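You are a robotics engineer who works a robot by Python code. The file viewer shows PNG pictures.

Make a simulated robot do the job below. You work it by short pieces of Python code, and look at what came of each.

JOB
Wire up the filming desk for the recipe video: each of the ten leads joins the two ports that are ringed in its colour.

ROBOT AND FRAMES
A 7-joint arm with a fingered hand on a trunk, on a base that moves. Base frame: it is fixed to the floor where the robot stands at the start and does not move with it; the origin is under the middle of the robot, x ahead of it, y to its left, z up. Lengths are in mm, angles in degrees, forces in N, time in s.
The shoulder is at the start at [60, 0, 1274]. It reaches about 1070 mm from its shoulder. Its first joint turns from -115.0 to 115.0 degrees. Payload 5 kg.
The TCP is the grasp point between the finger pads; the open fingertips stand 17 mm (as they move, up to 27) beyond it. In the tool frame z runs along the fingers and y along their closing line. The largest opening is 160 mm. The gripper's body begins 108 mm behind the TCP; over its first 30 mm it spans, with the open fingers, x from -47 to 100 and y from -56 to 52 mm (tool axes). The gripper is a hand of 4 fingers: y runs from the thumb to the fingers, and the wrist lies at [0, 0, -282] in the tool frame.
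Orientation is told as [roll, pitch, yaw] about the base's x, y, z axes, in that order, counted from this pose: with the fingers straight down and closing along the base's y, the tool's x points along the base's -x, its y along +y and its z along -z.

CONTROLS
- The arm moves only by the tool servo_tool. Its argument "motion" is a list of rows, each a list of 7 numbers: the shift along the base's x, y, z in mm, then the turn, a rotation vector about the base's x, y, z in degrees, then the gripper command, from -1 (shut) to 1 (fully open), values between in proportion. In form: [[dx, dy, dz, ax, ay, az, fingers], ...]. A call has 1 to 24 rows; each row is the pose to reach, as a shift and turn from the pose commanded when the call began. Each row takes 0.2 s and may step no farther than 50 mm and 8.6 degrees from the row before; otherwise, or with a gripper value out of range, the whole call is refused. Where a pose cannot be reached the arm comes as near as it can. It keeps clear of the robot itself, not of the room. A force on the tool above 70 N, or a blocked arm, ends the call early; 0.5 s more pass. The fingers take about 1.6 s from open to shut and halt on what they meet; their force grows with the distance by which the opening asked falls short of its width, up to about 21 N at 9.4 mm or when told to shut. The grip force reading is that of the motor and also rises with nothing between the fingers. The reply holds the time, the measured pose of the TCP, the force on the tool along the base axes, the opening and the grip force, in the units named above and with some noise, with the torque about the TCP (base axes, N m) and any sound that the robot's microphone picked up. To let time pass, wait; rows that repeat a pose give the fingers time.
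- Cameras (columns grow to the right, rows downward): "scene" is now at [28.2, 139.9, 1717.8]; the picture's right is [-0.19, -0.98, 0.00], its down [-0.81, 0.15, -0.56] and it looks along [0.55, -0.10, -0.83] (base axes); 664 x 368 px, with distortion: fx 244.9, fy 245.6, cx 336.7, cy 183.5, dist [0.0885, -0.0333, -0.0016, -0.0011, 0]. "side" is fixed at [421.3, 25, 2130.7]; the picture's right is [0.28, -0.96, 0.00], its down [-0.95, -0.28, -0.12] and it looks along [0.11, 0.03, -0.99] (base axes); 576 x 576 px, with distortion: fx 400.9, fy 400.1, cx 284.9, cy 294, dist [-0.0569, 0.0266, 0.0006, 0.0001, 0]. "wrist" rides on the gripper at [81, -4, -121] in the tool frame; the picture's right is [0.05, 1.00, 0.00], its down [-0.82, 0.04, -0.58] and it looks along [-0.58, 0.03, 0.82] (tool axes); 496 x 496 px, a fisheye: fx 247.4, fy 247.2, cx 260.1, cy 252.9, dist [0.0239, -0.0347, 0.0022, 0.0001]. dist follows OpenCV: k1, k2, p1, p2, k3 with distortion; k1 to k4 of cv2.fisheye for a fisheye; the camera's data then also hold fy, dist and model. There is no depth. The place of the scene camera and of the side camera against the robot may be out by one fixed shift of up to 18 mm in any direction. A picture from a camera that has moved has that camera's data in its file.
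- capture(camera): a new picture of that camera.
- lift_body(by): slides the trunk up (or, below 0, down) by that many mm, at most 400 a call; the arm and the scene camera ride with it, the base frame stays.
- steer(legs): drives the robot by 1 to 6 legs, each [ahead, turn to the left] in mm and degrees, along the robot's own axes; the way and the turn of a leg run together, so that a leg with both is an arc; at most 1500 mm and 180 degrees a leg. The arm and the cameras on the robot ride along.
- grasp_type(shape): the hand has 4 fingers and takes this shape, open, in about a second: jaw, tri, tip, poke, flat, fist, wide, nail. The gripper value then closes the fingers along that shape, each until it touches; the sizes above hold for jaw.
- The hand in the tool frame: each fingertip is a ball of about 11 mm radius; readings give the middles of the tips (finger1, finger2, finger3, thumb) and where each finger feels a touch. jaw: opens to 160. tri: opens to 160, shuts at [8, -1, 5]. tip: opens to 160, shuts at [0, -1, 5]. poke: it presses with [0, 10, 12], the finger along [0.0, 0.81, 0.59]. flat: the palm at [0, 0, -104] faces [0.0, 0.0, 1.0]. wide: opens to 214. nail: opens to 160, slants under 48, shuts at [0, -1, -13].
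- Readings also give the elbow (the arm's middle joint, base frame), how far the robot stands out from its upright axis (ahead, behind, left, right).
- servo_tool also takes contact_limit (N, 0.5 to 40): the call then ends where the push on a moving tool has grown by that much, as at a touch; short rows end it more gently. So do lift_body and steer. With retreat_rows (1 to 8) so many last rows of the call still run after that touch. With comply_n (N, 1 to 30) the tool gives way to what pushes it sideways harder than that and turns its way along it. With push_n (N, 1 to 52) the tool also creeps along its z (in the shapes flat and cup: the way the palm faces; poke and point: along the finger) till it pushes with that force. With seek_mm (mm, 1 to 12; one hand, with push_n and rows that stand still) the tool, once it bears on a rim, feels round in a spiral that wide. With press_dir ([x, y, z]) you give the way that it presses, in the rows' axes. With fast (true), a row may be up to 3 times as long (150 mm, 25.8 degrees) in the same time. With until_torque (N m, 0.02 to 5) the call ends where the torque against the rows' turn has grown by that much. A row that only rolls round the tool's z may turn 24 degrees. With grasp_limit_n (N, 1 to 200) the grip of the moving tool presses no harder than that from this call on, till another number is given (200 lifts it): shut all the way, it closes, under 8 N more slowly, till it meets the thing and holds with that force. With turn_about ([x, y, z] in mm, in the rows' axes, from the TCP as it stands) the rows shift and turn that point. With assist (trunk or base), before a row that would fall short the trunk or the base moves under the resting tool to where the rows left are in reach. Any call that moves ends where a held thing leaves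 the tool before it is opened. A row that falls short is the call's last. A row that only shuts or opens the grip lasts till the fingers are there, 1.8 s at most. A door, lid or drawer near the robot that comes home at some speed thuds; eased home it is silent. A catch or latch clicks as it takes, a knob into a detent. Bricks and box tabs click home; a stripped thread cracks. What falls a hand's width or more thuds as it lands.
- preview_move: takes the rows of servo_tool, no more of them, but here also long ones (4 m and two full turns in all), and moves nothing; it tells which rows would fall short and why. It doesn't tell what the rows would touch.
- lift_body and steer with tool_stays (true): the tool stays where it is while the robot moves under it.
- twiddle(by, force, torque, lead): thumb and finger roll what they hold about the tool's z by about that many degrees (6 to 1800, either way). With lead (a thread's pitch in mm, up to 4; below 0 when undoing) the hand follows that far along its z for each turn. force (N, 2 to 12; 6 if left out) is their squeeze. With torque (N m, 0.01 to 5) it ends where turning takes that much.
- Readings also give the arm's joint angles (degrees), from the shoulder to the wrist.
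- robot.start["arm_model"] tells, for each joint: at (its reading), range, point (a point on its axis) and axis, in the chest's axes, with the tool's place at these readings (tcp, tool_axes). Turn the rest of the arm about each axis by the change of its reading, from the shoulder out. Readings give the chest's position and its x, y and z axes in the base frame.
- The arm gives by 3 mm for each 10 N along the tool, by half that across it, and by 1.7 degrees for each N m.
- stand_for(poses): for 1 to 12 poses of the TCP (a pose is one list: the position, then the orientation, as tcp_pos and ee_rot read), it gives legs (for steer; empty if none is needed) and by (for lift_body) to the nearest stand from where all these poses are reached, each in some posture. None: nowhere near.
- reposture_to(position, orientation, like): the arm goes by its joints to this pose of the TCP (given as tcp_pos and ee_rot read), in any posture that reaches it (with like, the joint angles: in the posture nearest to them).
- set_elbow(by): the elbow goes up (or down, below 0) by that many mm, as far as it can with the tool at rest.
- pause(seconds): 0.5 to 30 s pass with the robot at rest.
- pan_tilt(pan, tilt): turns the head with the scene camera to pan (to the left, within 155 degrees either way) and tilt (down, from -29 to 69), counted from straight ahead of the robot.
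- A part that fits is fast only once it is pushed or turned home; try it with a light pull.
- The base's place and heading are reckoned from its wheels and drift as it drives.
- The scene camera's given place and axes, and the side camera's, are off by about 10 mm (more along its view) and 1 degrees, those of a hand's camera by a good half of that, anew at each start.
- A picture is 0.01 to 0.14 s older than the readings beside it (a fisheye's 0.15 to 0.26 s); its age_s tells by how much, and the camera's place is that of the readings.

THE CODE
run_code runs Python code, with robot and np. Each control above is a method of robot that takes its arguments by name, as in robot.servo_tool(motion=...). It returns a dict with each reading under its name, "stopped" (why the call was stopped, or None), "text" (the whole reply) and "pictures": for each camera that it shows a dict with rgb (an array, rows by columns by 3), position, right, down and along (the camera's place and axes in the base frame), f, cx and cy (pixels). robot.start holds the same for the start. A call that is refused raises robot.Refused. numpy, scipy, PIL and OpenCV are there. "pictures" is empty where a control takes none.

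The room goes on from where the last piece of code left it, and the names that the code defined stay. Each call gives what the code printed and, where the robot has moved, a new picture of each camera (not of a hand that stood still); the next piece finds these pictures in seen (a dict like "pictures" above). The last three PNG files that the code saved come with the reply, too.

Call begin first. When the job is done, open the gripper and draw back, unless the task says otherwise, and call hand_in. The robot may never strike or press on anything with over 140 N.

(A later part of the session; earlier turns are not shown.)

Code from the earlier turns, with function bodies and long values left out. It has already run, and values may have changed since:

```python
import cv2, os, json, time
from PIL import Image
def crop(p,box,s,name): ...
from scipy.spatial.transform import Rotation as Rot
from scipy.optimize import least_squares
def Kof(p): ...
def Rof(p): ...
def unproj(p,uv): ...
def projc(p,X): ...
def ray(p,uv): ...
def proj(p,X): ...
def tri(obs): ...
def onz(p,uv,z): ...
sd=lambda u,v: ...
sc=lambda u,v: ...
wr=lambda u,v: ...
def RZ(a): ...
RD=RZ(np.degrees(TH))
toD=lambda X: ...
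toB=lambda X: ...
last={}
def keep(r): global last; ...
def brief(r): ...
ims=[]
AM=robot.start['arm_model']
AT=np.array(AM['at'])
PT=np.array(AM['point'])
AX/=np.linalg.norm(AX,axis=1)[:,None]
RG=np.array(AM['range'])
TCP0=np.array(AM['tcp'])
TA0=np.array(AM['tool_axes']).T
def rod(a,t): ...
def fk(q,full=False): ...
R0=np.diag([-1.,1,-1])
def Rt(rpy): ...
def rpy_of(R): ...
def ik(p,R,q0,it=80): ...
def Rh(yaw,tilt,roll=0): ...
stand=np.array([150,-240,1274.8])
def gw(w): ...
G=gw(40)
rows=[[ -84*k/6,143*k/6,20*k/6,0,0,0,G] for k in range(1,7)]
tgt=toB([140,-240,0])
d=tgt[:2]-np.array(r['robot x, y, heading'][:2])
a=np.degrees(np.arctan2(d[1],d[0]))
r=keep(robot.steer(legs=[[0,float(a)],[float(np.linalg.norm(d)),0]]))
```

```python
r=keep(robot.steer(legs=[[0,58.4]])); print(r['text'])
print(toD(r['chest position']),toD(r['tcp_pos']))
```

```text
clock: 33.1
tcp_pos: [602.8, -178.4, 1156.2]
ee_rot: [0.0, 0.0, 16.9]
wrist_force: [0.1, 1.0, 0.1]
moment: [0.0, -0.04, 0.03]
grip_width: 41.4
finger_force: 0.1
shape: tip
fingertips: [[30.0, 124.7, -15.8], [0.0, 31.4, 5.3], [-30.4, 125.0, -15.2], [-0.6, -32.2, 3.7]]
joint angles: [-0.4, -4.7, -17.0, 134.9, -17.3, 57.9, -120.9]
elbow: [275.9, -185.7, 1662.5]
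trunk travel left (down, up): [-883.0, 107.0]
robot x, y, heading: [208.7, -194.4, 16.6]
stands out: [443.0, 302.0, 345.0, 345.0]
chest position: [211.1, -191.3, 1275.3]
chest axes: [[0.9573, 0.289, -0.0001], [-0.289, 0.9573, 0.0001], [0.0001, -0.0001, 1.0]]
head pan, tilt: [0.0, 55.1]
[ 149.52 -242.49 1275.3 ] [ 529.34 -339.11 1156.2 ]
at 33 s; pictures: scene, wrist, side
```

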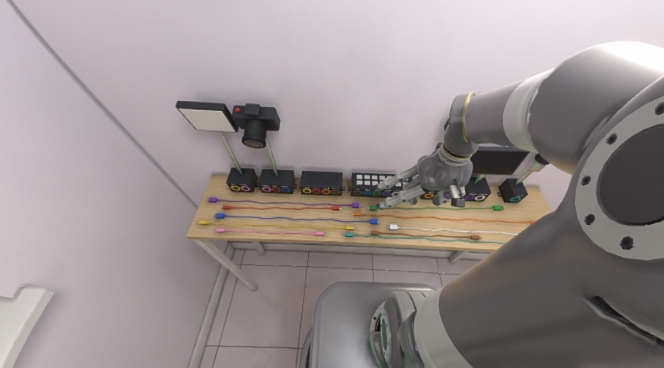

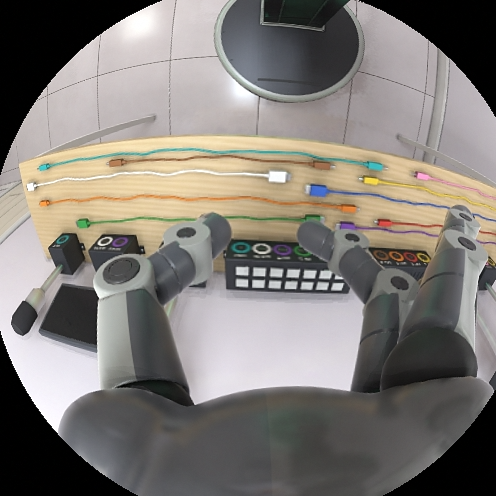

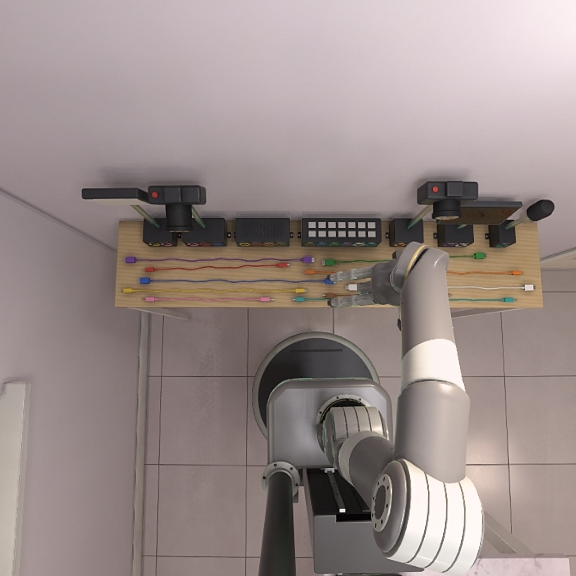

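```python
def pose(r=None):
    r=r or last
    return toD(r['tcp_pos']), RD.T@Rt(r['ee_rot'])
def chest(r=None):
    r=r or last
    return toD(r['chest position']), RD.T@np.array(r['chest axes']).T
cp,cR=chest(); print(cp,cR)
pp,RR=fk(last['joint angles']); print(cp+cR@pp,pose()[0])
def ik_up(p,R,q0,it=150,sw=0):
    q=np.array(q0,float)
    for k in range(it):
        pp,RR,pts,axs=fk(q,True)
        e=np.r_[p-pp,300*Rot.from_matrix(R@RR.T).as_rotvec(),100*np.radians(sw-q[2])]
        if np.linalg.norm(e)<0.2: break
        J=np.vstack([np.cross(axs,pp-pts).T,300*axs.T,100*np.eye(7)[2]])
        dq=np.degrees(J.T@np.linalg.solve(J@J.T+100*np.eye(7),e))
        m=np.abs(dq).max()
        if m>12: dq*=12/m
        q=q+dq
    return q,np.linalg.norm(e)
tests=[('port L',(700,310,890),0,30),('port M',(700,-240,890),0,30),('port R',(700,-780,890),0,30),('pick L',(570,410,870),90,25),('pick ML',(545,-140,870),90,25),('pick MR',(570,-140,870),-90,25),('pick MR2',(545,-20,870),-90,25),('pick R',(590,-880,870),-90,25)]
for h in (1100,950):
    print(h)
    for name,p,yaw,tilt in tests:
        s=np.array([150,-242,h]); d=np.array(p)-s; a=-np.degrees(np.arctan2(d[1],d[0]))
        o=[ik_up(d,Rh(yaw,tilt),q0) for q0 in ([a,30,0,100,-30,60,-140-yaw-a],[a,30,0,100,-150,-60,80-yaw-a])]
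        print(name,o[0][0].round(0),round(o[0][1]),o[1][0].round(0)[4:],round(o[1][1]))
```

```text
[ 149.52 -242.49 1275.3 ] [[ 1.   -0.01  0.  ]
 [ 0.01  1.   -0.  ]
 [-0.    0.    1.  ]]
[ 529.87 -337.33 1157.69] [ 529.34 -339.11 1156.2 ]
1100
port L [-58.  47.  -0.  78. -51.  51. -20.] 0 [-204.  -51.  187.] 0
port M [ -0.  14.   0. 138.   5.  -3. -94.] 0 [-176.    3.   85.] 0
port R [  57.   46.    0.   82.   26.   49. -187.] 0 [-128.  -49.   19.] 0
pick L [ -56.   47.    0.   81.   15.   39. -153.] 0 [-145.  -39.   47.] 0
pick ML [   3.   14.    0.  141.   36.   41. -234.] 0 [-123.  -41.  -33.] 0
pick MR [-32.  23.   0. 126. -44.  57.  39.] 0 [-194.  -57.  249.] 0
pick MR2 [-46.  28.   0. 116. -39.  65.  43.] 0 [-183.  -65.  258.] 0
pick R [ 54.  47.  -0.  81. -37.  40. -44.] 0 [-196.  -40.  156.] 0
950
port L [-58.  38.  -0.  72. -49.  67. -37.] 0 [-192.  -67.  180.] 0
port M [ -0.  -4.   0. 131.  -7.  27. -96.] 0 [-174.  -27.   97.] 0
port R [  57.   36.    0.   75.   13.   65. -179.] 0 [-132.  -65.   36.] 0
pick L [ -56.   37.   -0.   75.    3.   57. -149.] 0 [-146.  -56.   61.] 0
pick ML [   3.   -5.   -0.  134.   12.   67. -219.] 0 [-132.  -67.   -3.] 0
pick MR [-32.   7.   0. 120. -46.  81.  20.] 0 [-180.  -81.  246.] 0
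pick MR2 [-46.  14.   0. 111. -44.  89.  27.] 0 [-172.  -89.  259.] 0
pick R [ 54.  37.  -0.  75. -35.  57. -59.] 0 [-184.  -57.  152.] 0
at 33 s; pictures: none, as the robot has not moved
```

```python
def mkrows(p0,Rr0,wps,g,step=40,astep=7.5):
    rows=[];pc,Rc=p0,Rr0
    for p1,R1 in wps:
        p1=np.array(p1,float); rv=Rot.from_matrix(R1@Rc.T).as_rotvec()
        n=max(1,int(np.ceil(max(np.linalg.norm(p1-pc)/step,np.degrees(np.linalg.norm(rv))/astep))))
        for k in range(1,n+1):
            rows.append((pc+(p1-pc)*k/n,Rot.from_rotvec(rv*k/n).as_matrix()@Rc))
        pc,Rc=p1,R1
    return rows
def rel(rows,p0,Rr0,g):
    return [[*map(float,toB(p-p0)),*map(float,toB(np.degrees(Rot.from_matrix(R@Rr0.T).as_rotvec()))),float(g)] for p,R in rows]
CMD=None
def sync():
    global CMD
    CMD=pose()
def go(wps,g=None,step=40,astep=7.5,hold=0,check=True,quiet=False,**kw):
    "wps: list of (p,R) in the desk frame"
    global CMD,G
    if g is not None: G=g
    rows=mkrows(CMD[0],CMD[1],wps,G,step,astep); rows+= [rows[-1]]*hold
    if check and len(rows)>1:
        sub=rows if len(rows)<=24 else [rows[int(round(i))] for i in np.linspace(0,len(rows)-1,24)]
        t=robot.preview_move(motion=rel(sub,*CMD,G))['text']
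        if not t.startswith('every row'): raise RuntimeError(t.split('\n')[0])
    while rows:
        ch,rows=rows[:24],rows[24:]
        r=keep(robot.servo_tool(motion=rel(ch,*CMD,G),**kw))
        if r['stopped'] or 'short' in r['text']:
            if not quiet: print('STOP',r['stopped'],[l for l in r['text'].split('\n') if 'short' in l])
            sync(); return r
        CMD=ch[-1]
    for l in r['text'].split('\n'):
        if 'sound' in l or 'heard' in l: print(l)
    return r
def state(tag=''):
    p,R=pose(); print(tag,'p',p.round(1),'rpy',rpy_of(R).round(1),'F',toD(last.get('mean force',last['wrist_force'])).round(1),'w',last['grip_width'],'f',last['finger_force'],'q',np.round(last['joint angles']).astype(int))
def snap(cam='wrist'):
    if cam=='wrist': keep(robot.pause(seconds=0.5))
    r=robot.capture(camera=cam); p=dict(r['pictures'][cam])
    for k in ('position','right','down','along'): p[k]=toD(p[k])
    p['tcp'],p['R']=pose(); p['q']=last['joint angles']
    return p
r=keep(robot.lift_body(by=-300,tool_stays=True)); print(r['text']); sync(); state()
```

```text
clock: 38.0
tcp_pos: [602.7, -178.9, 1158.1]
ee_rot: [0.0, 0.0, 16.8]
wrist_force: [0.5, 0.1, -0.3]
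moment: [0.02, 0.0, -0.04]
grip_width: 41.4
finger_force: 0.1
shape: tip
fingertips: [[30.0, 124.7, -15.8], [0.0, 31.4, 5.3], [-30.4, 125.0, -15.2], [-0.6, -32.2, 3.7]]
joint angles: [-1.3, -14.3, -14.2, 98.2, -43.1, 117.7, -142.4]
elbow: [217.4, -202.2, 1361.3]
trunk travel left (down, up): [-583.0, 407.0]
robot x, y, heading: [208.7, -194.4, 16.5]
stands out: [446.0, 302.0, 345.0, 345.0]
chest position: [212.0, -192.2, 977.2]
chest axes: [[0.9576, 0.288, 0.0], [-0.288, 0.9576, 0.0], [0.0, 0.0, 1.0]]
head pan, tilt: [0.0, 55.1]
 p [ 529.1 -339.6 1158.1] rpy [0.  0.  0.6] F [ 0.5 -0.  -0.3] w 41.4 f 0.1 q [  -1  -14  -14   98  -43  118 -142]
at 38 s; pictures: scene, wrist, side
```

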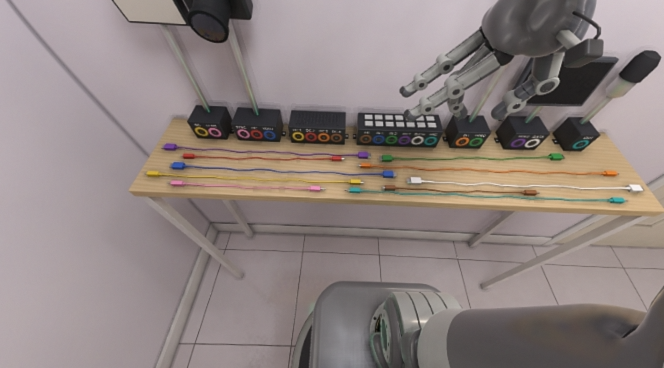

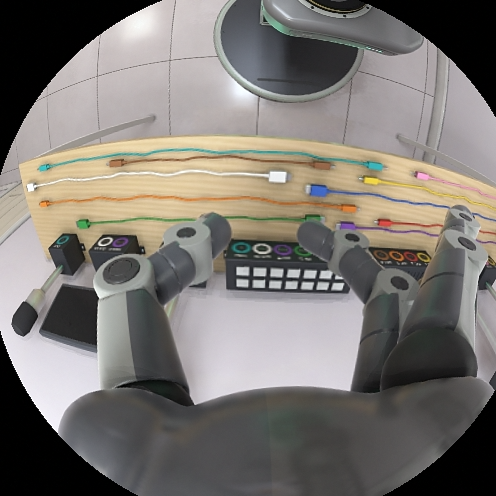

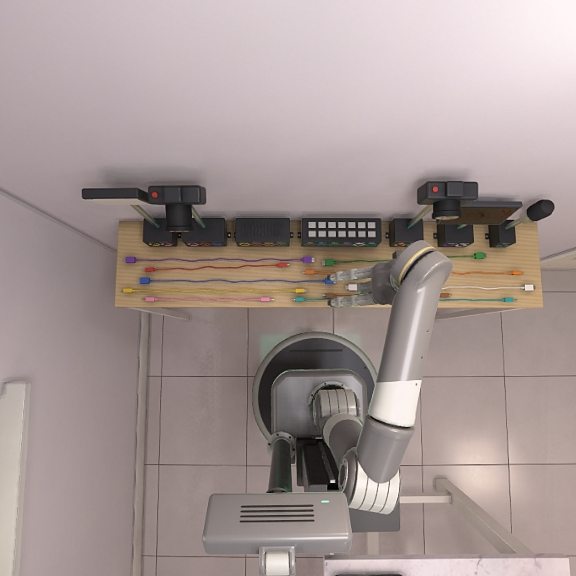

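```python
go([((600,-300,1020),Rh(0,20)),((660,-300,925),Rh(0,30))],g=gw(70)); state()
pA=snap()
def show(p,name='a.png',box=(0,0,496,496),s=2.5,rot=True):
    im=Image.fromarray(p['rgb']).crop(box); im=im.resize((int(im.width*s),int(im.height*s)),Image.LANCZOS)
    if rot: im=im.rotate(180)
    im.save(name)
show(pA,box=(100,60,440,380),s=4)
```

```text
Traceback (most recent call last):
  File "code10", line 2, in <module>
    go([((600,-300,1020),Rh(0,20)),((660,-300,925),Rh(0,30))],g=gw(70)); state()
    ~~^^^^^^^^^^^^^^^^^^^^^^^^^^^^^^^^^^^^^^^^^^^^^^^^^^^^^^^^^^^^^^^^^
  File "code9", line 25, in go
    if not t.startswith('every row'): raise RuntimeError(t.split('\n')[0])
                                      ^^^^^^^^^^^^^^^^^^^^^^^^^^^^^^^^^^^^
RuntimeError: would fall short: row 3, 4, 5, 6, 7, 8 (row 3: the arm would meet the robot's body; short by 22.0 mm and 3.0 degrees; another posture of the arm reaches the last pose; with assist the robot looks for a place from which the rows are in reach)
at 38 s; pictures: scene, wrist, side
```

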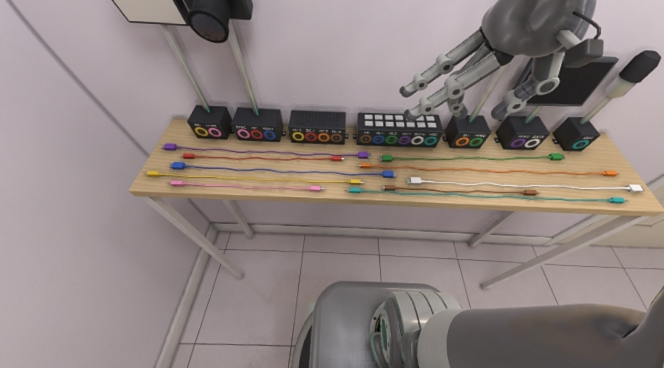

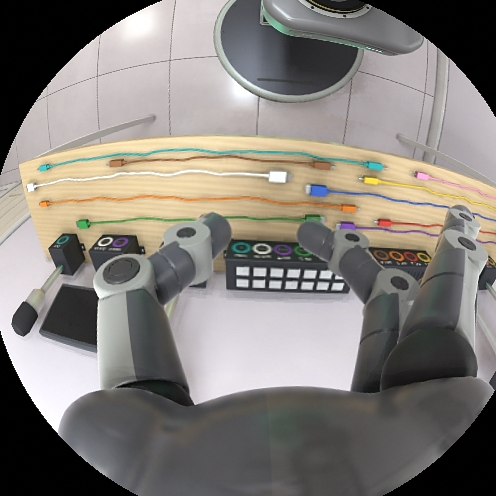

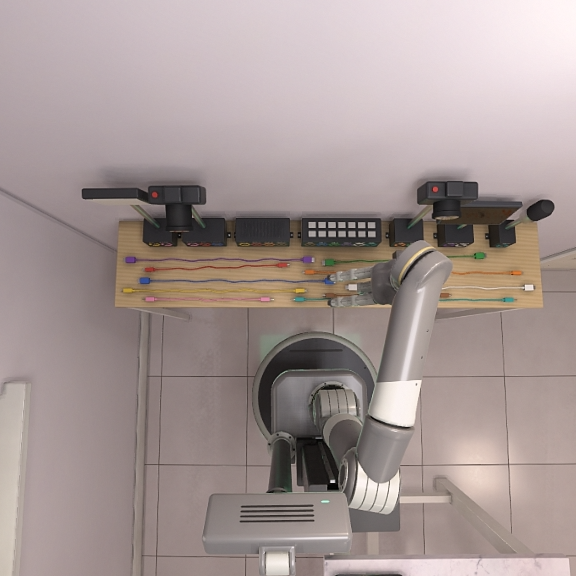

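```python
def pv(wps,g=None):
    rows=mkrows(CMD[0],CMD[1],wps,G)
    sub=rows if len(rows)<=24 else [rows[int(round(i))] for i in np.linspace(0,len(rows)-1,24)]
    t=robot.preview_move(motion=rel(sub,*CMD,G))['text']; return len(sub),t.split('\n')[0]
print(pv([((600,-300,980),Rh(0,0)),((660,-300,925),Rh(0,30))]))
print(pv([((620,-300,950),Rh(0,0)),((660,-300,925),Rh(0,15))]))
print(pv([((620,-300,950),Rh(0,0)),((690,-300,900),Rh(0,30))]))
for ps in [(660,-300,925),(690,-300,900)]:
    print(robot.stand_for(poses=[[*toB(ps),*rpy_of(RD@Rh(0,30))]])['text'])
```

```text
(9, 'every row is in reach')
(8, 'every row is in reach')
(10, 'every row is in reach')
legs: []
by: 0.0
legs: []
by: 0.0
at 38 s; pictures: scene, wrist, side
```

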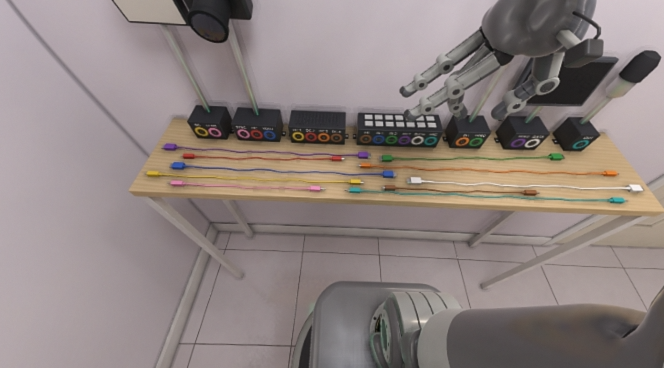

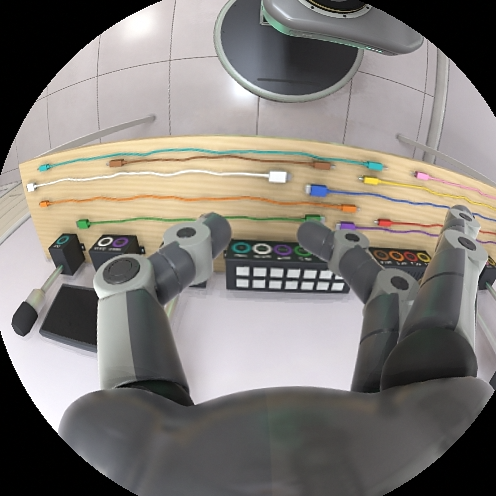

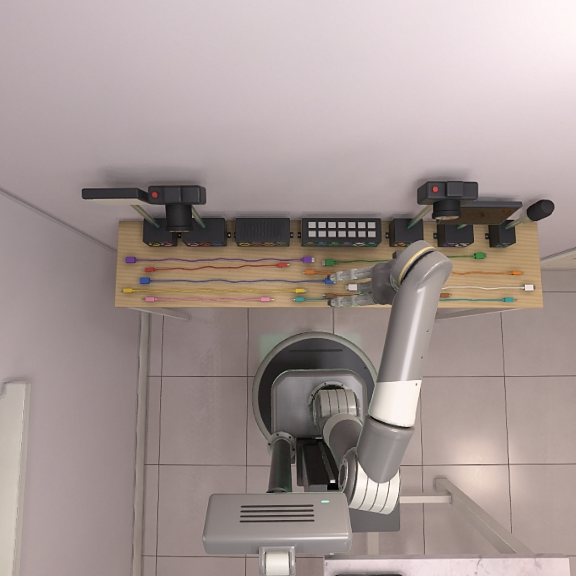

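```python
keep(robot.steer(legs=[[-35,0]])); keep(robot.lift_body(by=50,tool_stays=True)); keep(robot.pause(seconds=1)); sync(); state(); print(chest())
go([((600,-300,980),Rh(0,0)),((660,-300,925),Rh(0,30))],g=gw(70)); state()
pA=snap()
def show(p,name='a.png',box=(0,0,496,496),s=2.5,rot=True):
    im=Image.fromarray(p['rgb']).crop(box); im=im.resize((int(im.width*s),int(im.height*s)),Image.LANCZOS)
    if rot: im=im.rotate(180)
    im.save(name)
show(pA,box=(100,60,440,380),s=4)
```

```text
p [ 494.2 -339.1 1156.7] rpy [0.1 0.  0.7] F [ 0.1 -0.1  0.1] w 41.4 f 0.1 q [  -1  -15  -14  106  -38  108 -137]
(array([ 114.71, -244.07, 1024.4 ]), array([[ 1.  , -0.01,  0.  ],
       [ 0.01,  1.  ,  0.  ],
       [ 0.  ,  0.  ,  1.  ]]))
 p [ 659.8 -298.2  923.8] rpy [ -0.3 -29.7  -0.2] F [0.2 0.  0.1] w 69.4 f 0.0 q [  -3    0  -13  134   10   20 -117]
at 44 s; pictures: scene, wrist, side, a.png
```

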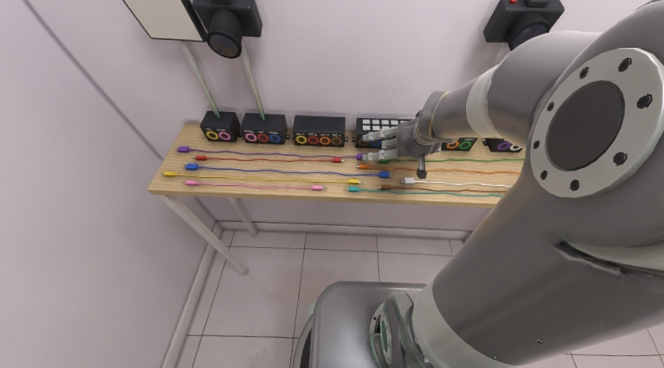

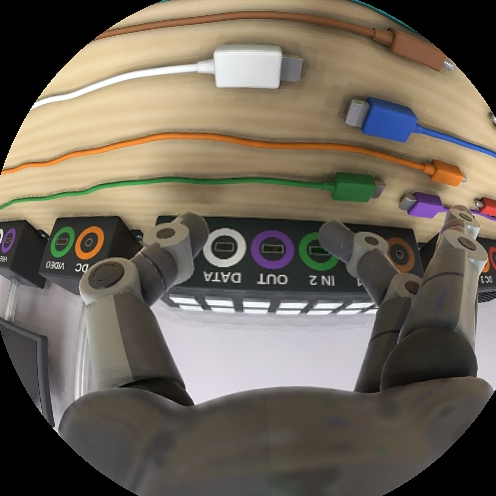

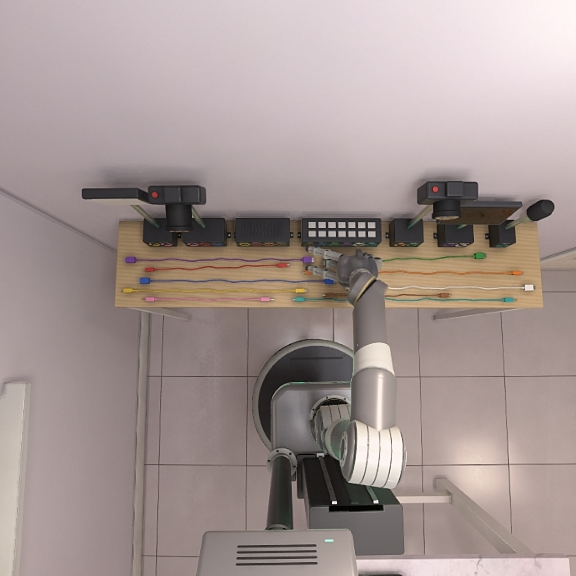

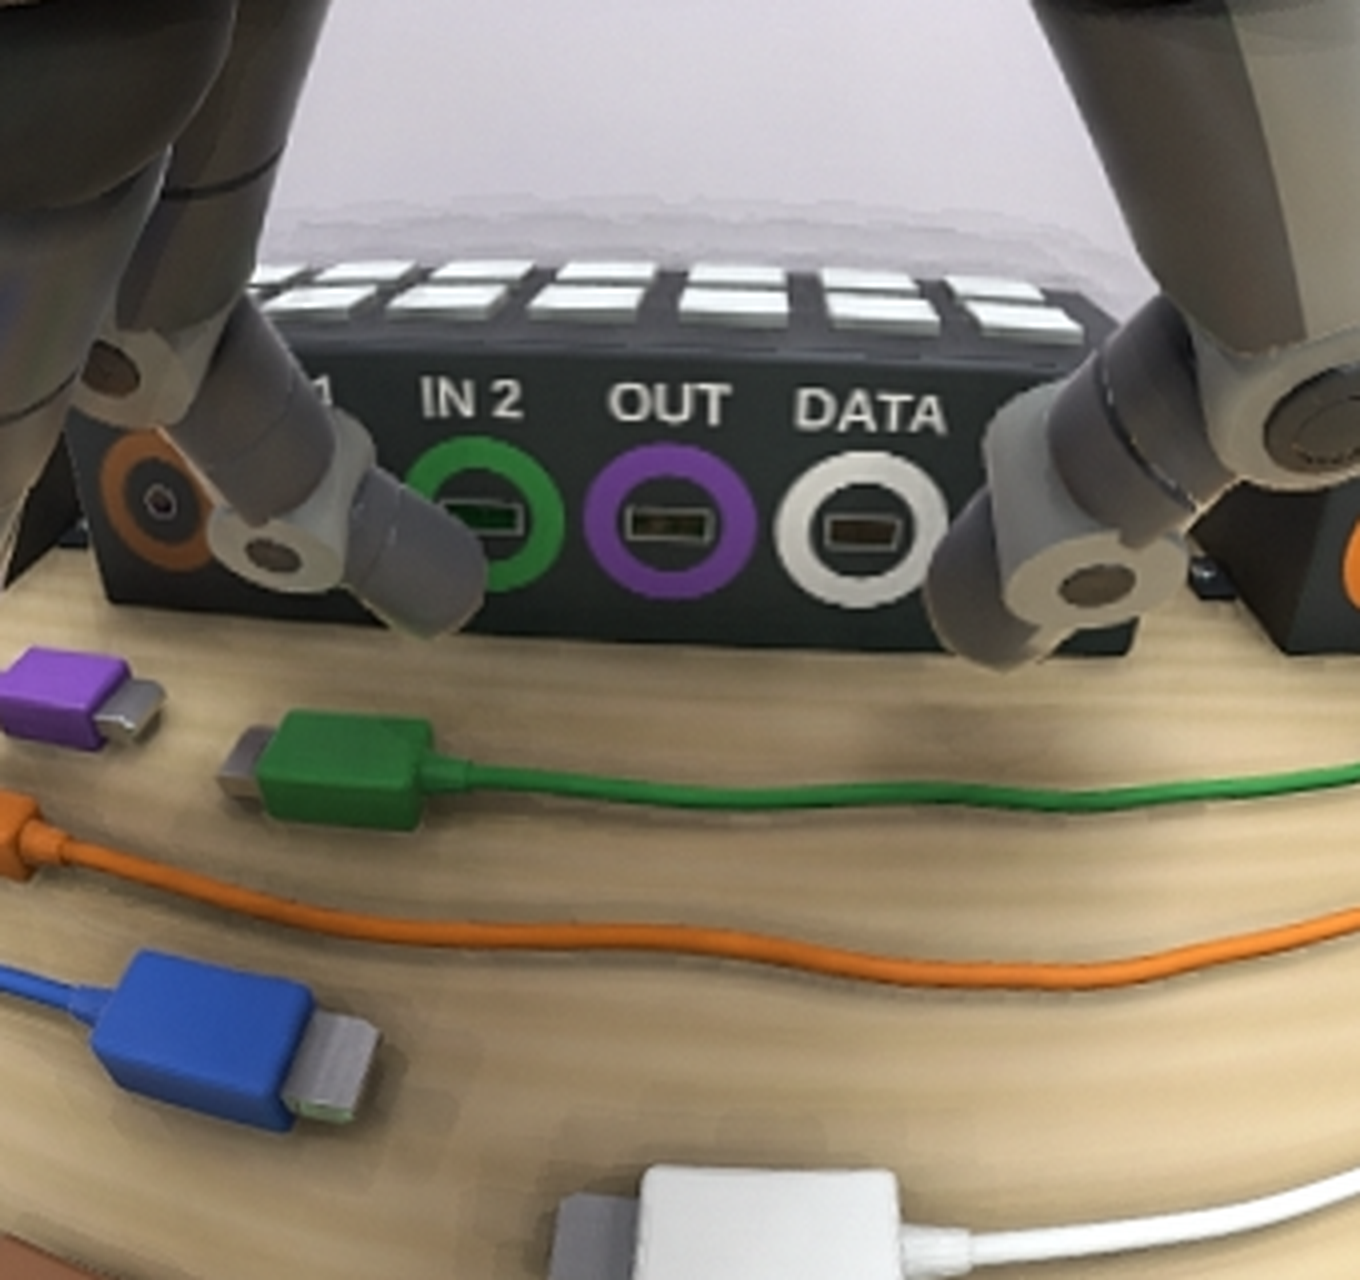

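```python
views=[pA]
G=gw(120)
for ps,R in [((670,-300,915),Rh(0,30)),((670,-220,915),Rh(0,30)),((660,-220,915),Rh(-25,25)),((640,-250,930),Rh(-20,10)),((640,-250,910),Rh(0,0)),((640,-260,930),Rh(25,15)),((660,-260,925),Rh(20,30)),((660,-260,950),Rh(0,25,12)),((660,-260,960),Rh(0,25,-12)),((670,-180,915),Rh(0,30))]:
    try:
        go([(ps,R)]); views.append(snap()); state()
    except RuntimeError as e: print(e)
def mosaic(ims,nc,name,s=1):
    ims=list(ims)
    while len(ims)%nc: ims.append(np.zeros_like(ims[0]))
    M=np.vstack([np.hstack(ims[i:i+nc]) for i in range(0,len(ims),nc)])
    Image.fromarray(M).resize((int(M.shape[1]*s),int(M.shape[0]*s)),Image.LANCZOS).save(name)
mosaic([v['rgb'][::-1,::-1] for v in views],4,'a.png',0.8)
```

```text
p [ 670.6 -299.3  914.9] rpy [ -0.2 -29.9   0. ] F [ 0.2 -0.1 -0.1] w 118.2 f 0.1 q [  -3    2  -12  133   13   18 -119]
 p [ 671.3 -220.5  915. ] rpy [ -0.1 -29.9  -0.1] F [-0.2 -0.2  0.3] w 118.1 f 0.0 q [-13   2 -10 133 -11  17 -84]
 p [ 644.6 -214.6  914. ] rpy [ -0.8 -27.  -14.7] F [-41.4   3.5  -1.5] w 119.1 f 0.0 q [-20   1 -10 133 -36  28 -47]
 p [ 641.1 -250.4  929.9] rpy [  0.2  -9.8 -20.2] F [ 0.1 -0.5  0.5] w 119.1 f 0.0 q [-11   6 -11 120 -17  52 -81]
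 p [ 640.5 -250.4  909.9] rpy [ 0.  -0.2 -0.3] F [-0.2  0.1 -0.2] w 119.1 f 0.1 q [  -6   13   -9  113  -14   63 -110]
 p [ 639.6 -258.9  929.9] rpy [ -0.3 -15.   24.7] F [-0.1  0.1  0. ] w 119.1 f 0.1 q [   1    4   -7  124    0   47 -142]
 p [ 660.5 -259.6  924.9] rpy [  0.1 -29.8  19.8] F [0.2 0.2 0.1] w 119.1 f 0.1 q [   4    1   -7  132   30   29 -158]
 p [ 659.5 -259.7  948.7] rpy [ 12.  -25.   -0.2] F [-0.  -0.2 -0.4] w 119.1 f 0.0 q [   4    0   -8  128   21   39 -138]
 p [ 660.4 -258.5  957.7] rpy [-12.  -25.2   0. ] F [ 0.  -0.1  0.1] w 119.1 f 0.1 q [ -2  -1   4 128 -38  38 -70]
 p [ 672.6 -178.4  912.7] rpy [ -0.3 -30.1   0. ] F [-0.  -0.1 -0.2] w 119.1 f 0.1 q [ -4   3   6 133 -25  19 -66]
at 59 s; pictures: scene, wrist, side, a.png
```

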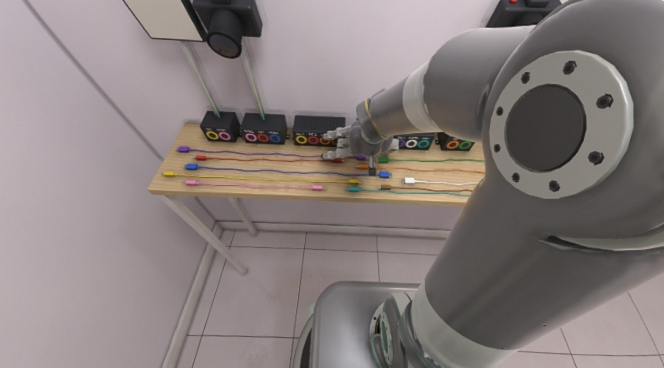

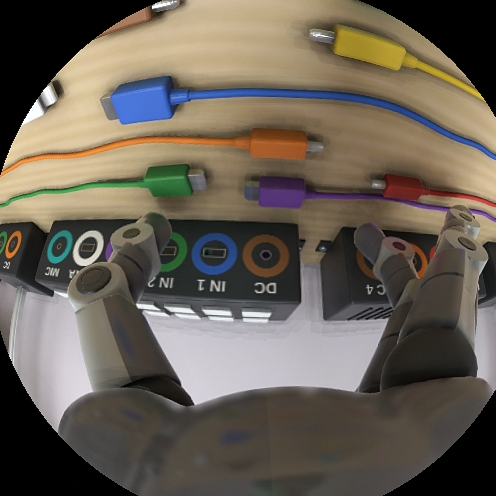

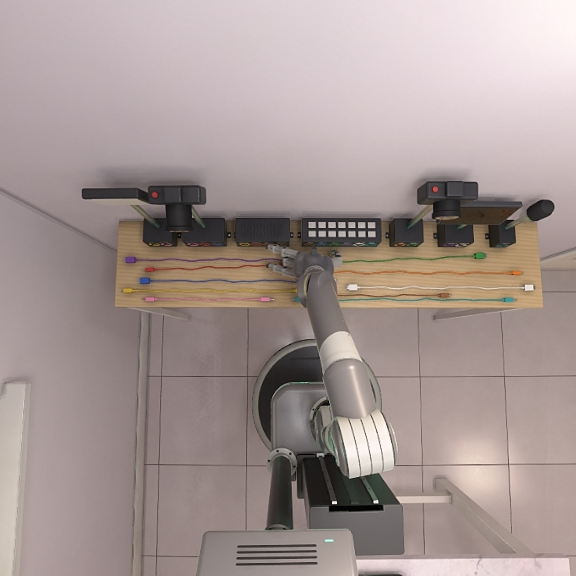

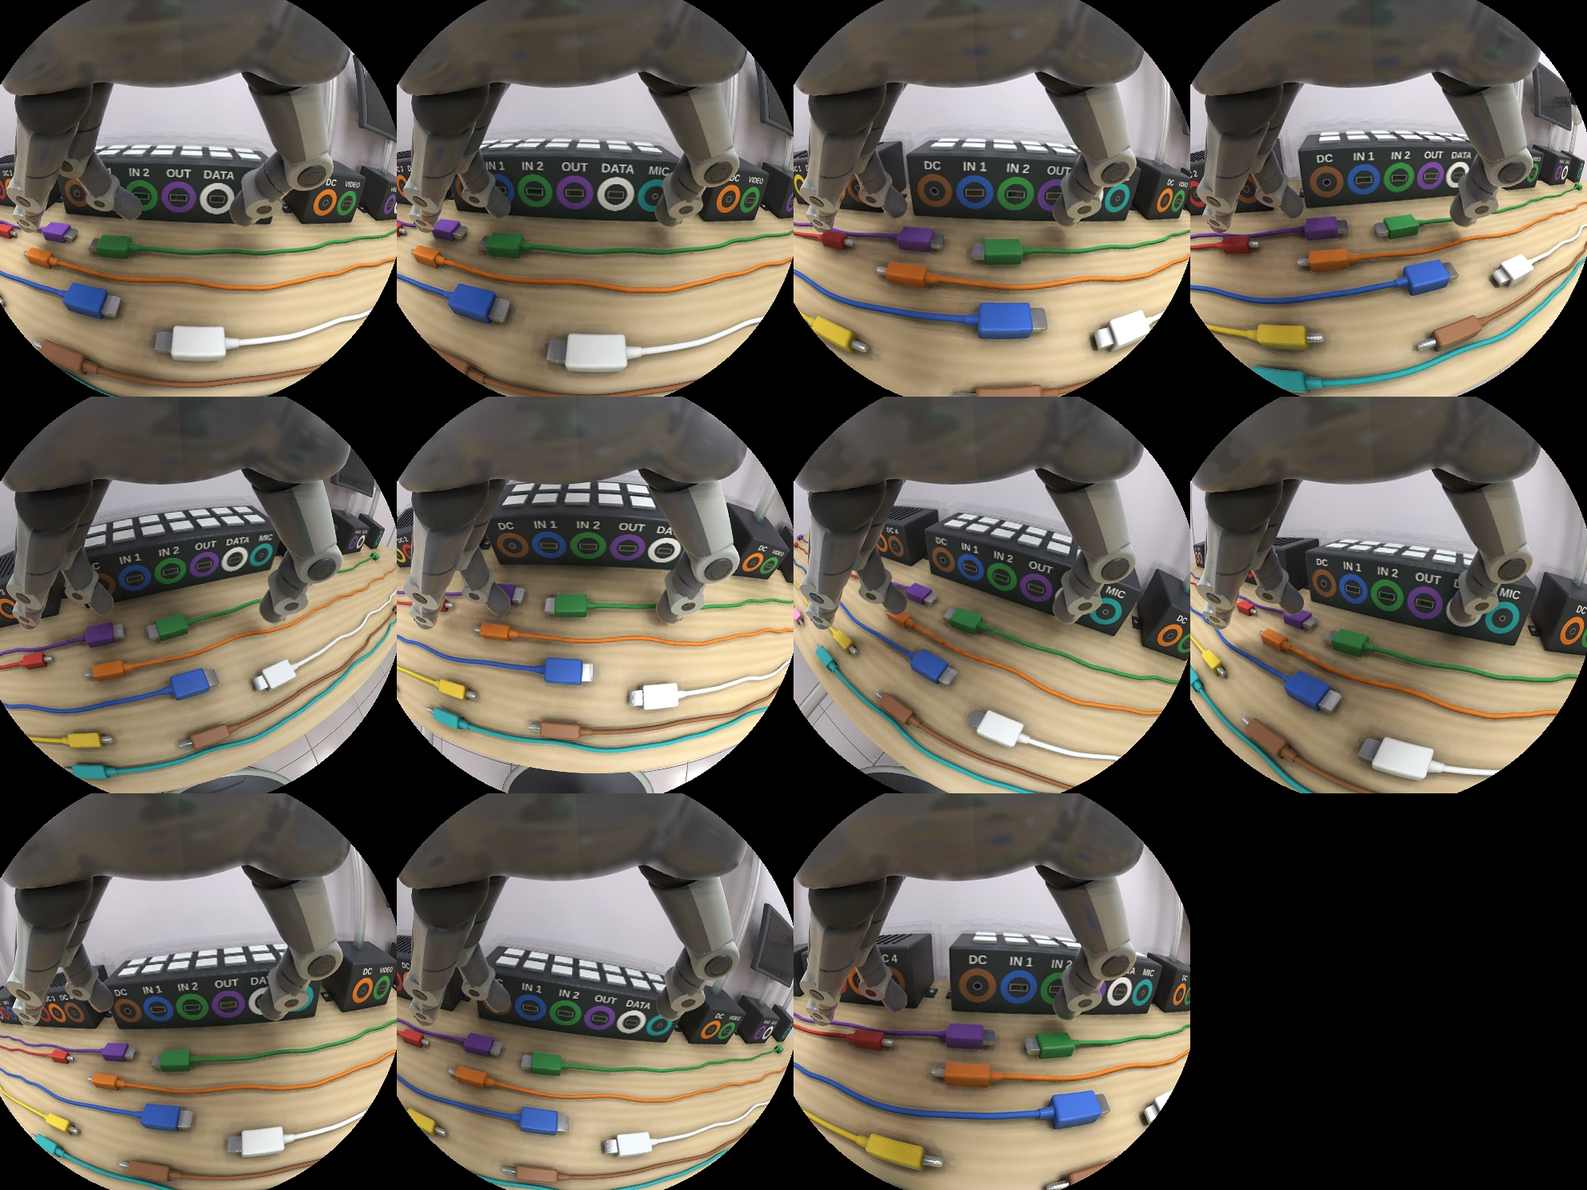

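```python
import pickle
from scipy import ndimage as ndi
# nominal camera in the tool frame
def camtool(v): return v['R'].T@(v['position']-v['tcp']), v['R'].T@Rof(v)
ts=np.array([camtool(v)[0] for v in views]); print(ts.mean(0),ts.std(0))
Rc0=Rot.from_matrix([camtool(v)[1] for v in views]).mean().as_matrix(); tc0=ts.mean(0); print(Rc0)
CAL=np.zeros(6); INTR={}
def cam(v,cal=None):
    cal=CAL if cal is None else cal
    p=dict(v); p.update(INTR); R=v['R']@Rc0@Rot.from_rotvec(np.radians(cal[3:6])).as_matrix()
    p['position']=v['tcp']+v['R']@(tc0+cal[:3]); p['right'],p['down'],p['along']=R.T
    return p
def rectify(p,o,eu,ev,w,h,res):
    "image of the plane through o (centre), right eu, down ev"
    a=(np.arange(int(w/res))+.5)*res-w/2; b=(np.arange(int(h/res))+.5)*res-h/2
    A,B=np.meshgrid(a,b); X=np.array(o)+A[...,None]*np.array(eu)+B[...,None]*np.array(ev)
    uv=proj(p,X.reshape(-1,3)).reshape(*A.shape,2).astype(np.float32)
    return cv2.remap(p['rgb'],uv[...,0],uv[...,1],cv2.INTER_CUBIC)
# rough positions from hand-picked pixels
a=lambda u,v:(440-u/4-0.5,380-v/4-0.5)
m=lambda i,u,v:(496-(u/0.8-496*(i%4))-0.5,496-(v/0.8-496*(i//4))-0.5)
X,e=tri([(views[0],a(670,521)),(views[5],m(5,627,548)),(views[4],m(4,204,565)),(views[7],m(7,1424,602)),(views[9],m(9,600,1018))]); print(X,e)
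mosaic([rectify(cam(v),(X[0],X[1]+19,X[2]),(0,-1,0),(0,0,-1),260,80,0.4) for v in views],2,'a.png',1)
```

```text
[  81.43   -4.47 -121.19] [0.54 1.19 0.71]
[[ 0.05 -0.82 -0.58]
 [ 1.    0.04  0.03]
 [ 0.   -0.58  0.82]]
[ 699.32 -287.69  906.31] [1.3361203777535897, 1.6992561932136816, 2.816419528193431, 1.9645124969063872, 2.6621903917590592]
at 59 s; pictures: a.png
```

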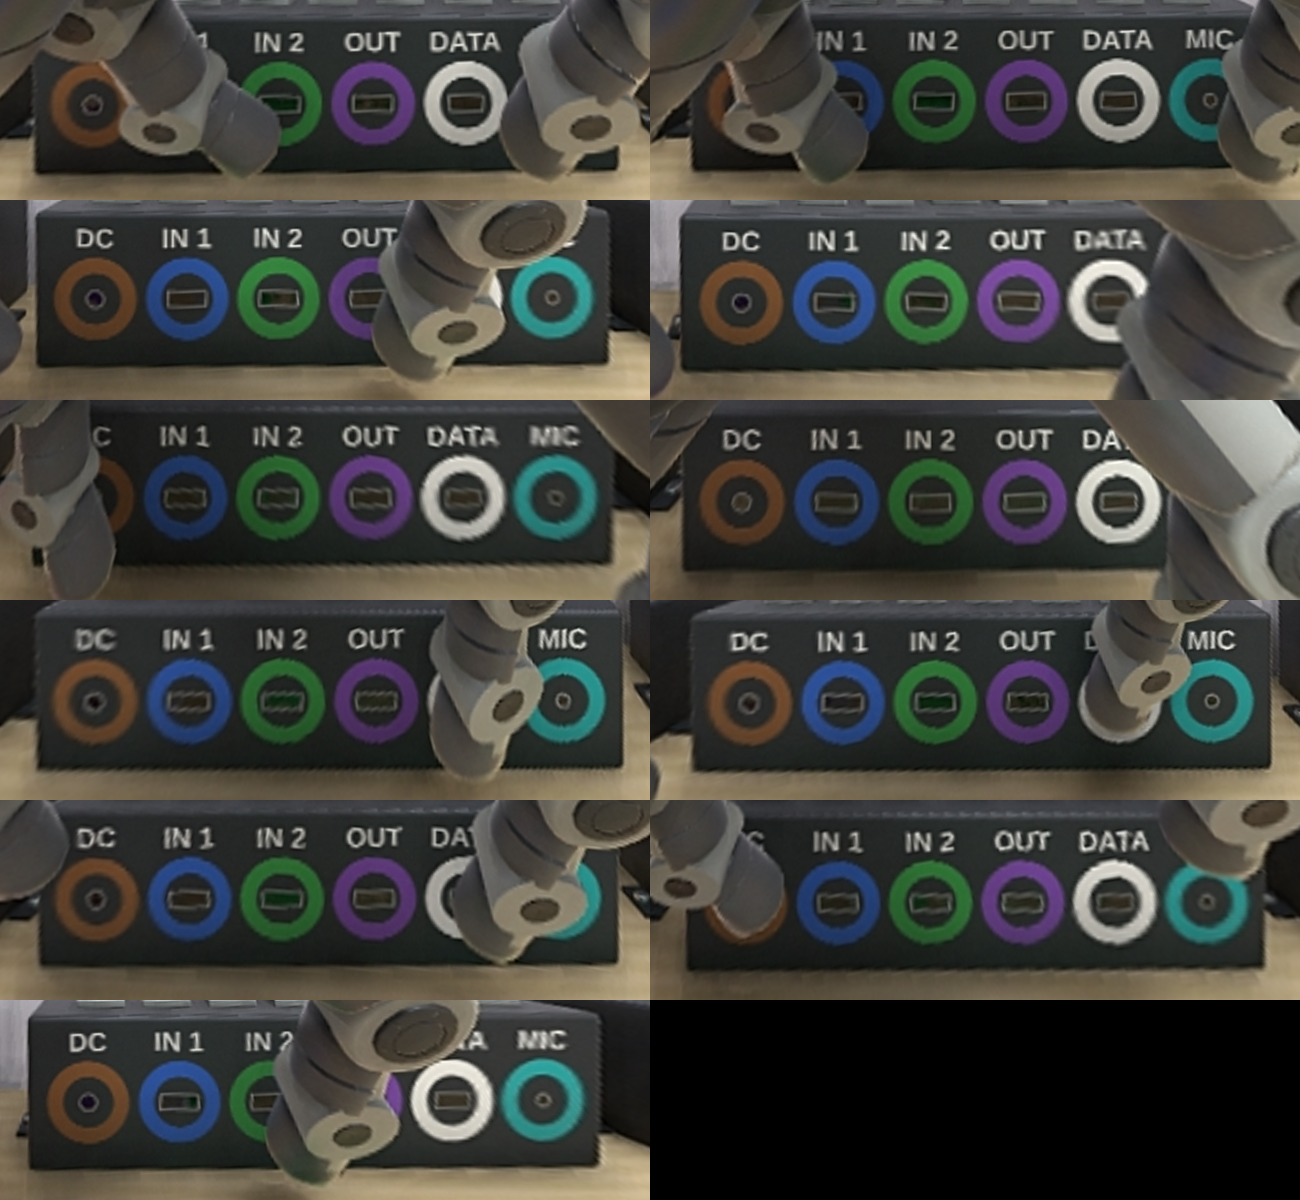

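```python
for i in range(6):
    r=robot.capture(camera='wrist'); p=r['pictures']['wrist']
    print(r.get('clock'),r.get('tcp_pos'),r.get('ee_rot'),p['position'],p['along']*100)
    r=keep(robot.pause(seconds=0.5)); print('  ',r['clock'],r['tcp_pos'],r['ee_rot'],r['joint angles'])
print(robot.capture(camera='wrist').keys())
for v in views: print(camtool(v)[0],np.degrees(Rot.from_matrix(Rc0.T@camtool(v)[1]).as_rotvec()))
print(toB(CMD[0]))
```

```text
None None None [570.7 -26.3 977.6] [ 86.44  28.01 -41.77]
   59.9 [695.7, 15.8, 912.8] [-0.2, -30.0, 16.3] [-3.7, 2.7, 6.0, 132.6, -24.9, 18.6, -66.4]
None None None [570.7 -26.3 977.6] [ 86.44  28.03 -41.76]
   60.4 [695.7, 15.8, 912.8] [-0.2, -30.0, 16.3] [-3.7, 2.7, 6.0, 132.6, -25.0, 18.6, -66.4]
None None None [570.8 -26.3 977.6] [ 86.44  28.03 -41.76]
   60.9 [695.7, 15.8, 912.8] [-0.2, -30.0, 16.3] [-3.7, 2.7, 6.0, 132.6, -25.0, 18.6, -66.4]
None None None [570.8 -26.3 977.6] [ 86.44  28.03 -41.76]
   61.4 [695.7, 15.8, 912.8] [-0.2, -30.0, 16.3] [-3.7, 2.7, 6.0, 132.6, -25.0, 18.6, -66.4]
None None None [570.8 -26.3 977.6] [ 86.43  28.03 -41.76]
   61.9 [695.7, 15.8, 912.8] [-0.2, -30.0, 16.3] [-3.7, 2.7, 6.0, 132.6, -25.0, 18.6, -66.4]
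None None None [570.7 -26.3 977.6] [ 86.44  28.03 -41.76]
   62.4 [695.7, 15.8, 912.8] [-0.2, -30.0, 16.3] [-3.7, 2.7, 6.0, 132.6, -25.0, 18.6, -66.4]
dict_keys(['stopped', 'text', 'taken', 'pictures'])
[  81.13   -5.16 -121.73] [0.08 0.01 0.11]
[  81.54   -4.57 -121.51] [ 0.05 -0.02  0.06]
[  81.77   -4.94 -121.53] [ 0.02 -0.02 -0.07]
[  80.65   -3.57 -120.74] [-0.11 -0.02  0.12]
[  82.48   -3.18 -120.  ] [-0.16 -0.04  0.02]
[  82.01   -4.28 -120.39] [ 0.03  0.01 -0.05]
[  81.16   -4.86 -120.18] [ 0.01 -0.07  0.03]
[  81.14   -2.5  -121.95] [-0.07 -0.08  0.03]
[  80.64   -3.38 -121.28] [ 0.03  0.1  -0.01]
[  81.78   -6.54 -121.56] [ 0.08 -0.01 -0.23]
[  81.46   -6.19 -122.21] [ 0.04  0.14 -0.  ]
[693.63  13.57 915.  ]
at 62 s; pictures: scene, wrist, side
```

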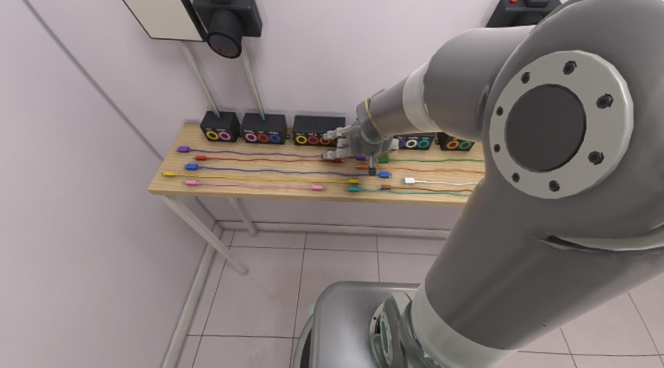

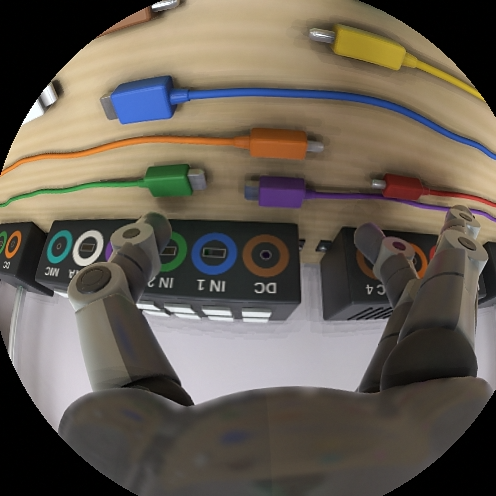

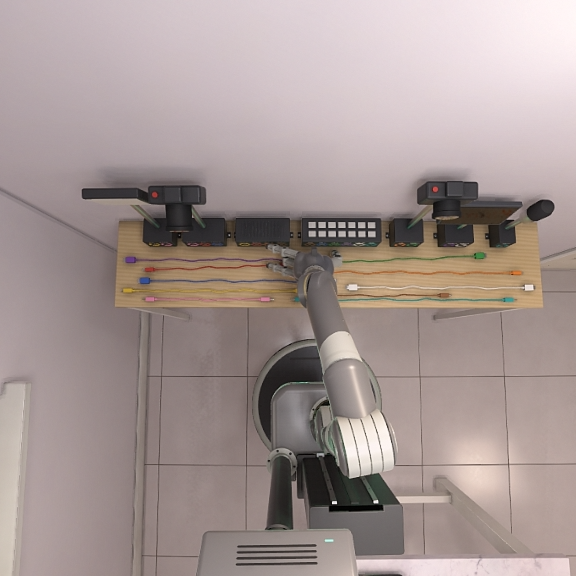

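```python
HUE={'brown':(8,20),'blue':(102,118),'green':(55,75),'purple':(128,145),'teal':(82,96),'orange':(8,20),'yellow':(20,32),'red':(172,186),'pink':(155,176),'white':None}
def colmask(img,col):
    h=cv2.cvtColor(img,cv2.COLOR_RGB2HSV).astype(int); H,S,V=h[...,0],h[...,1],h[...,2]
    if col=='white': return (S<45)&(V>150)
    lo,hi=HUE[col]; ok=((H>=lo)&(H<=hi))|((H+180>=lo)&(H+180<=hi))
    return ok&(S>(70 if col=='pink' else 105))&(V>55)
def ringfit(p,X,col,res=0.25,search=8,ro=16.6,ri=10.3,minfrac=0.45):
    W=56; img=rectify(p,X,(0,-1,0),(0,0,-1),W,W,res); M=colmask(img,col).astype(np.float32)
    n=img.shape[0]; k=int((ro+1.5)/res); yy,xx=np.mgrid[-k:k+1,-k:k+1]; rr=np.hypot(xx,yy)*res
    T=((rr>ri)&(rr<ro)).astype(np.float32); A=T.sum(); T=T-1.0*((rr>ro)&(rr<ro+1.5))-1.0*((rr<ri)&(rr>ri-2))
    S=cv2.matchTemplate(M,T.astype(np.float32),cv2.TM_CCORR)/A
    _,mx,_,loc=cv2.minMaxLoc(S)
    if mx<minfrac*0.8: return None
    c=np.array(loc,float)+k; F=img.astype(np.float32); g=F.max(2) if col!='white' else F.mean(2); g=F@np.array([.299,.587,.114],np.float32)
    for it in range(2):
        pts=[];rad=[]
        for a in np.linspace(0,2*np.pi,72,endpoint=False):
            d=np.array([np.cos(a),np.sin(a)]); s=np.arange(ri-2.5,ro+2.01,0.125); P=c+d*s[:,None]/res
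            pr=ndi.map_coordinates(g,[P[:,1],P[:,0]],order=1,mode='nearest'); pm=ndi.map_coordinates(M,[P[:,1],P[:,0]],order=0,mode='nearest')
            mid=(s>ri+1.5)&(s<ro-1.5)
            if pm[mid].mean()<0.9: continue
            hi=np.median(pr[mid]); lo=pr[s>ro+1].min()
            if hi-lo<18 or lo>62: continue
            t=(hi+lo)/2; idx=np.where((s[:-1]>ro-2)&(pr[:-1]>=t)&(pr[1:]<t))[0]
            if len(idx):
                i=idx[0]; pts.append(c+d*(s[i]+0.125*(pr[i]-t)/(pr[i]-pr[i+1]))/res)
        if len(pts)<72*minfrac: return None
        pts=np.array(pts)
        o=least_squares(lambda z:np.hypot(*(pts-z[:2]).T)-z[2],[*c,ro/res],loss='soft_l1',f_scale=0.7); c=o.x[:2]
    Y=np.array(X)+np.array([0,-1,0])*((c[0]+.5)*res-W/2)+np.array([0,0,-1])*((c[1]+.5)*res-W/2)
    return dict(X=Y,uv=proj(p,Y)[0],r=o.x[2]*res,n=len(pts),sd=np.std(o.fun)*res)
sw=['brown','blue','green','purple','white','teal']
obs=[]
for i,v in enumerate(views):
    for j,c in enumerate(sw):
        f=ringfit(cam(v),X+np.array([0,(3-j)*36.8,0]),c,minfrac=0.6)
        if f: obs.append((i,j,f['uv'])); 
        if f and i in(2,6): print(i,c,f['X'],round(f['r'],2),f['n'],round(f['sd'],2))
print(len(obs))
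TC=np.array([81,-4,-121.])
def viacam(v):
    w=dict(v); w['R']=Rof(v)@Rc0.T; w['tcp']=v['position']-w['R']@TC; return w
tc0=TC
def ba(vs,obs,npt,X0,intr=False):
    def res(z):
        global INTR
        if intr: INTR=dict(f=247.4*(1+z[-3]/100),fy=247.2*(1+z[-3]/100),cx=260.1+z[-2],cy=252.9+z[-1])
        cs=[cam(v,z[:6]) for v in vs]; Xs=z[6:6+3*npt].reshape(-1,3)
        return np.r_[np.concatenate([proj(cs[i],Xs[j])[0]-uv for i,j,uv in obs]),z[:3]/30,z[3:6]/3,(z[-3:]/4 if intr else [])]
    o=least_squares(res,np.r_[np.zeros(6),np.ravel(X0),([0,0,0] if intr else [])],loss='soft_l1',f_scale=1); return o
X0=[X+np.array([0,(3-j)*36.8,0]) for j in range(6)]
for nm,vs in (('tcp',views),('cam',[viacam(v) for v in views])):
    o=ba(vs,obs,6,X0); print(nm,o.x[:6],np.sqrt(np.mean(o.fun[:2*len(obs)]**2))); print(o.x[6:].reshape(-1,3))
```

```text
2 brown [ 699.32 -176.88  906.75] 16.44 72 0.09
2 blue [ 699.32 -213.65  906.83] 16.45 72 0.12
2 green [ 699.32 -250.09  906.98] 16.45 72 0.1
2 teal [ 699.32 -359.39  907.37] 16.33 61 0.09
6 brown [ 699.32 -176.81  905.73] 16.76 72 0.14
6 blue [ 699.32 -214.49  905.85] 16.81 72 0.15
6 green [ 699.32 -251.81  905.91] 16.87 72 0.14
6 purple [ 699.32 -289.29  906.03] 16.8 72 0.14
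6 teal [ 699.32 -363.92  906.2 ] 16.79 55 0.12
48
tcp [ 0.1  -0.58 -2.96 -0.16 -0.78  0.34] 0.6940859162354905
[[ 705.09 -177.13  905.8 ]
 [ 704.39 -215.59  906.01]
 [ 702.9  -253.68  906.82]
 [ 702.32 -291.72  906.95]
 [ 701.76 -329.06  907.07]
 [ 703.66 -368.35  906.06]]
cam [-4.57 -0.87 -9.49 -0.13 -0.76  0.69] 0.5751571434750855
[[ 705.75 -178.33  914.48]
 [ 704.66 -216.54  914.63]
 [ 703.29 -254.28  915.17]
 [ 703.18 -292.01  914.82]
 [ 703.13 -330.08  914.16]
 [ 701.62 -367.09  914.95]]
at 62 s; pictures: none, as the robot has not moved
```

```python
for nm,vs in (('tcp',views),('cam',[viacam(v) for v in views])):
    o=ba(vs,obs,6,X0,intr=True); print(nm,o.x[:6],o.x[-3:],np.sqrt(np.mean(o.fun[:2*len(obs)]**2))); print(o.x[6:-3].reshape(-1,3))
INTR={}
def grid(img,o,w,h,res,step=10,lab=True,axes=('u','n')):
    img=img.copy(); H,W=img.shape[:2]
    for a in np.arange(np.ceil((o[0]-w/2)/step)*step,o[0]+w/2,step):
        x=int(round((o[0]-a+w/2)/res)); cv2.line(img,(x,0),(x,8),(0,0,255),1); cv2.line(img,(x,H-8),(x,H),(0,0,255),1)
        if a%(2*step)==0: cv2.putText(img,str(int(a)),(x-15,22),0,0.45,(0,0,255),1)
    for b in np.arange(np.ceil((o[1]-h/2)/step)*step,o[1]+h/2,step):
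        y=int(round((o[1]-b+h/2)/res)); cv2.line(img,(0,y),(8,y),(0,0,255),1); cv2.line(img,(W-8,y),(W,y),(0,0,255),1)
        if b%(2*step)==0: cv2.putText(img,str(int(b)),(10,y+4),0,0.45,(0,0,255),1)
    return img
def top(p,n,u,z,w,h,res,step=10):
    return grid(rectify(p,(n,u,z),(0,-1,0),(-1,0,0),w,h,res),(u,n),w,h,res,step)
mosaic([top(cam(views[i]),600,-220,892,260,200,0.3) for i in (5,10)],2,'a.png')
```

```text
tcp [-2.43 -0.84  0.55  0.08 -0.34  0.33] [-2.04  1.46 -0.97] 0.6781641080880157
[[ 704.77 -177.18  905.93]
 [ 704.34 -215.6   905.99]
 [ 702.95 -253.69  906.73]
 [ 702.22 -291.69  906.97]
 [ 701.39 -328.93  907.29]
 [ 702.63 -367.95  906.83]]
cam [ -2.96  -0.41 -11.54   0.02  -0.76   0.71] [ 1.23  0.6  -0.83] 0.5699855232757691
[[ 706.08 -178.26  914.39]
 [ 704.74 -216.54  914.65]
 [ 703.27 -254.27  915.24]
 [ 703.17 -292.01  914.87]
 [ 703.27 -330.12  914.12]
 [ 702.04 -367.27  914.75]]
at 62 s; pictures: a.png
```

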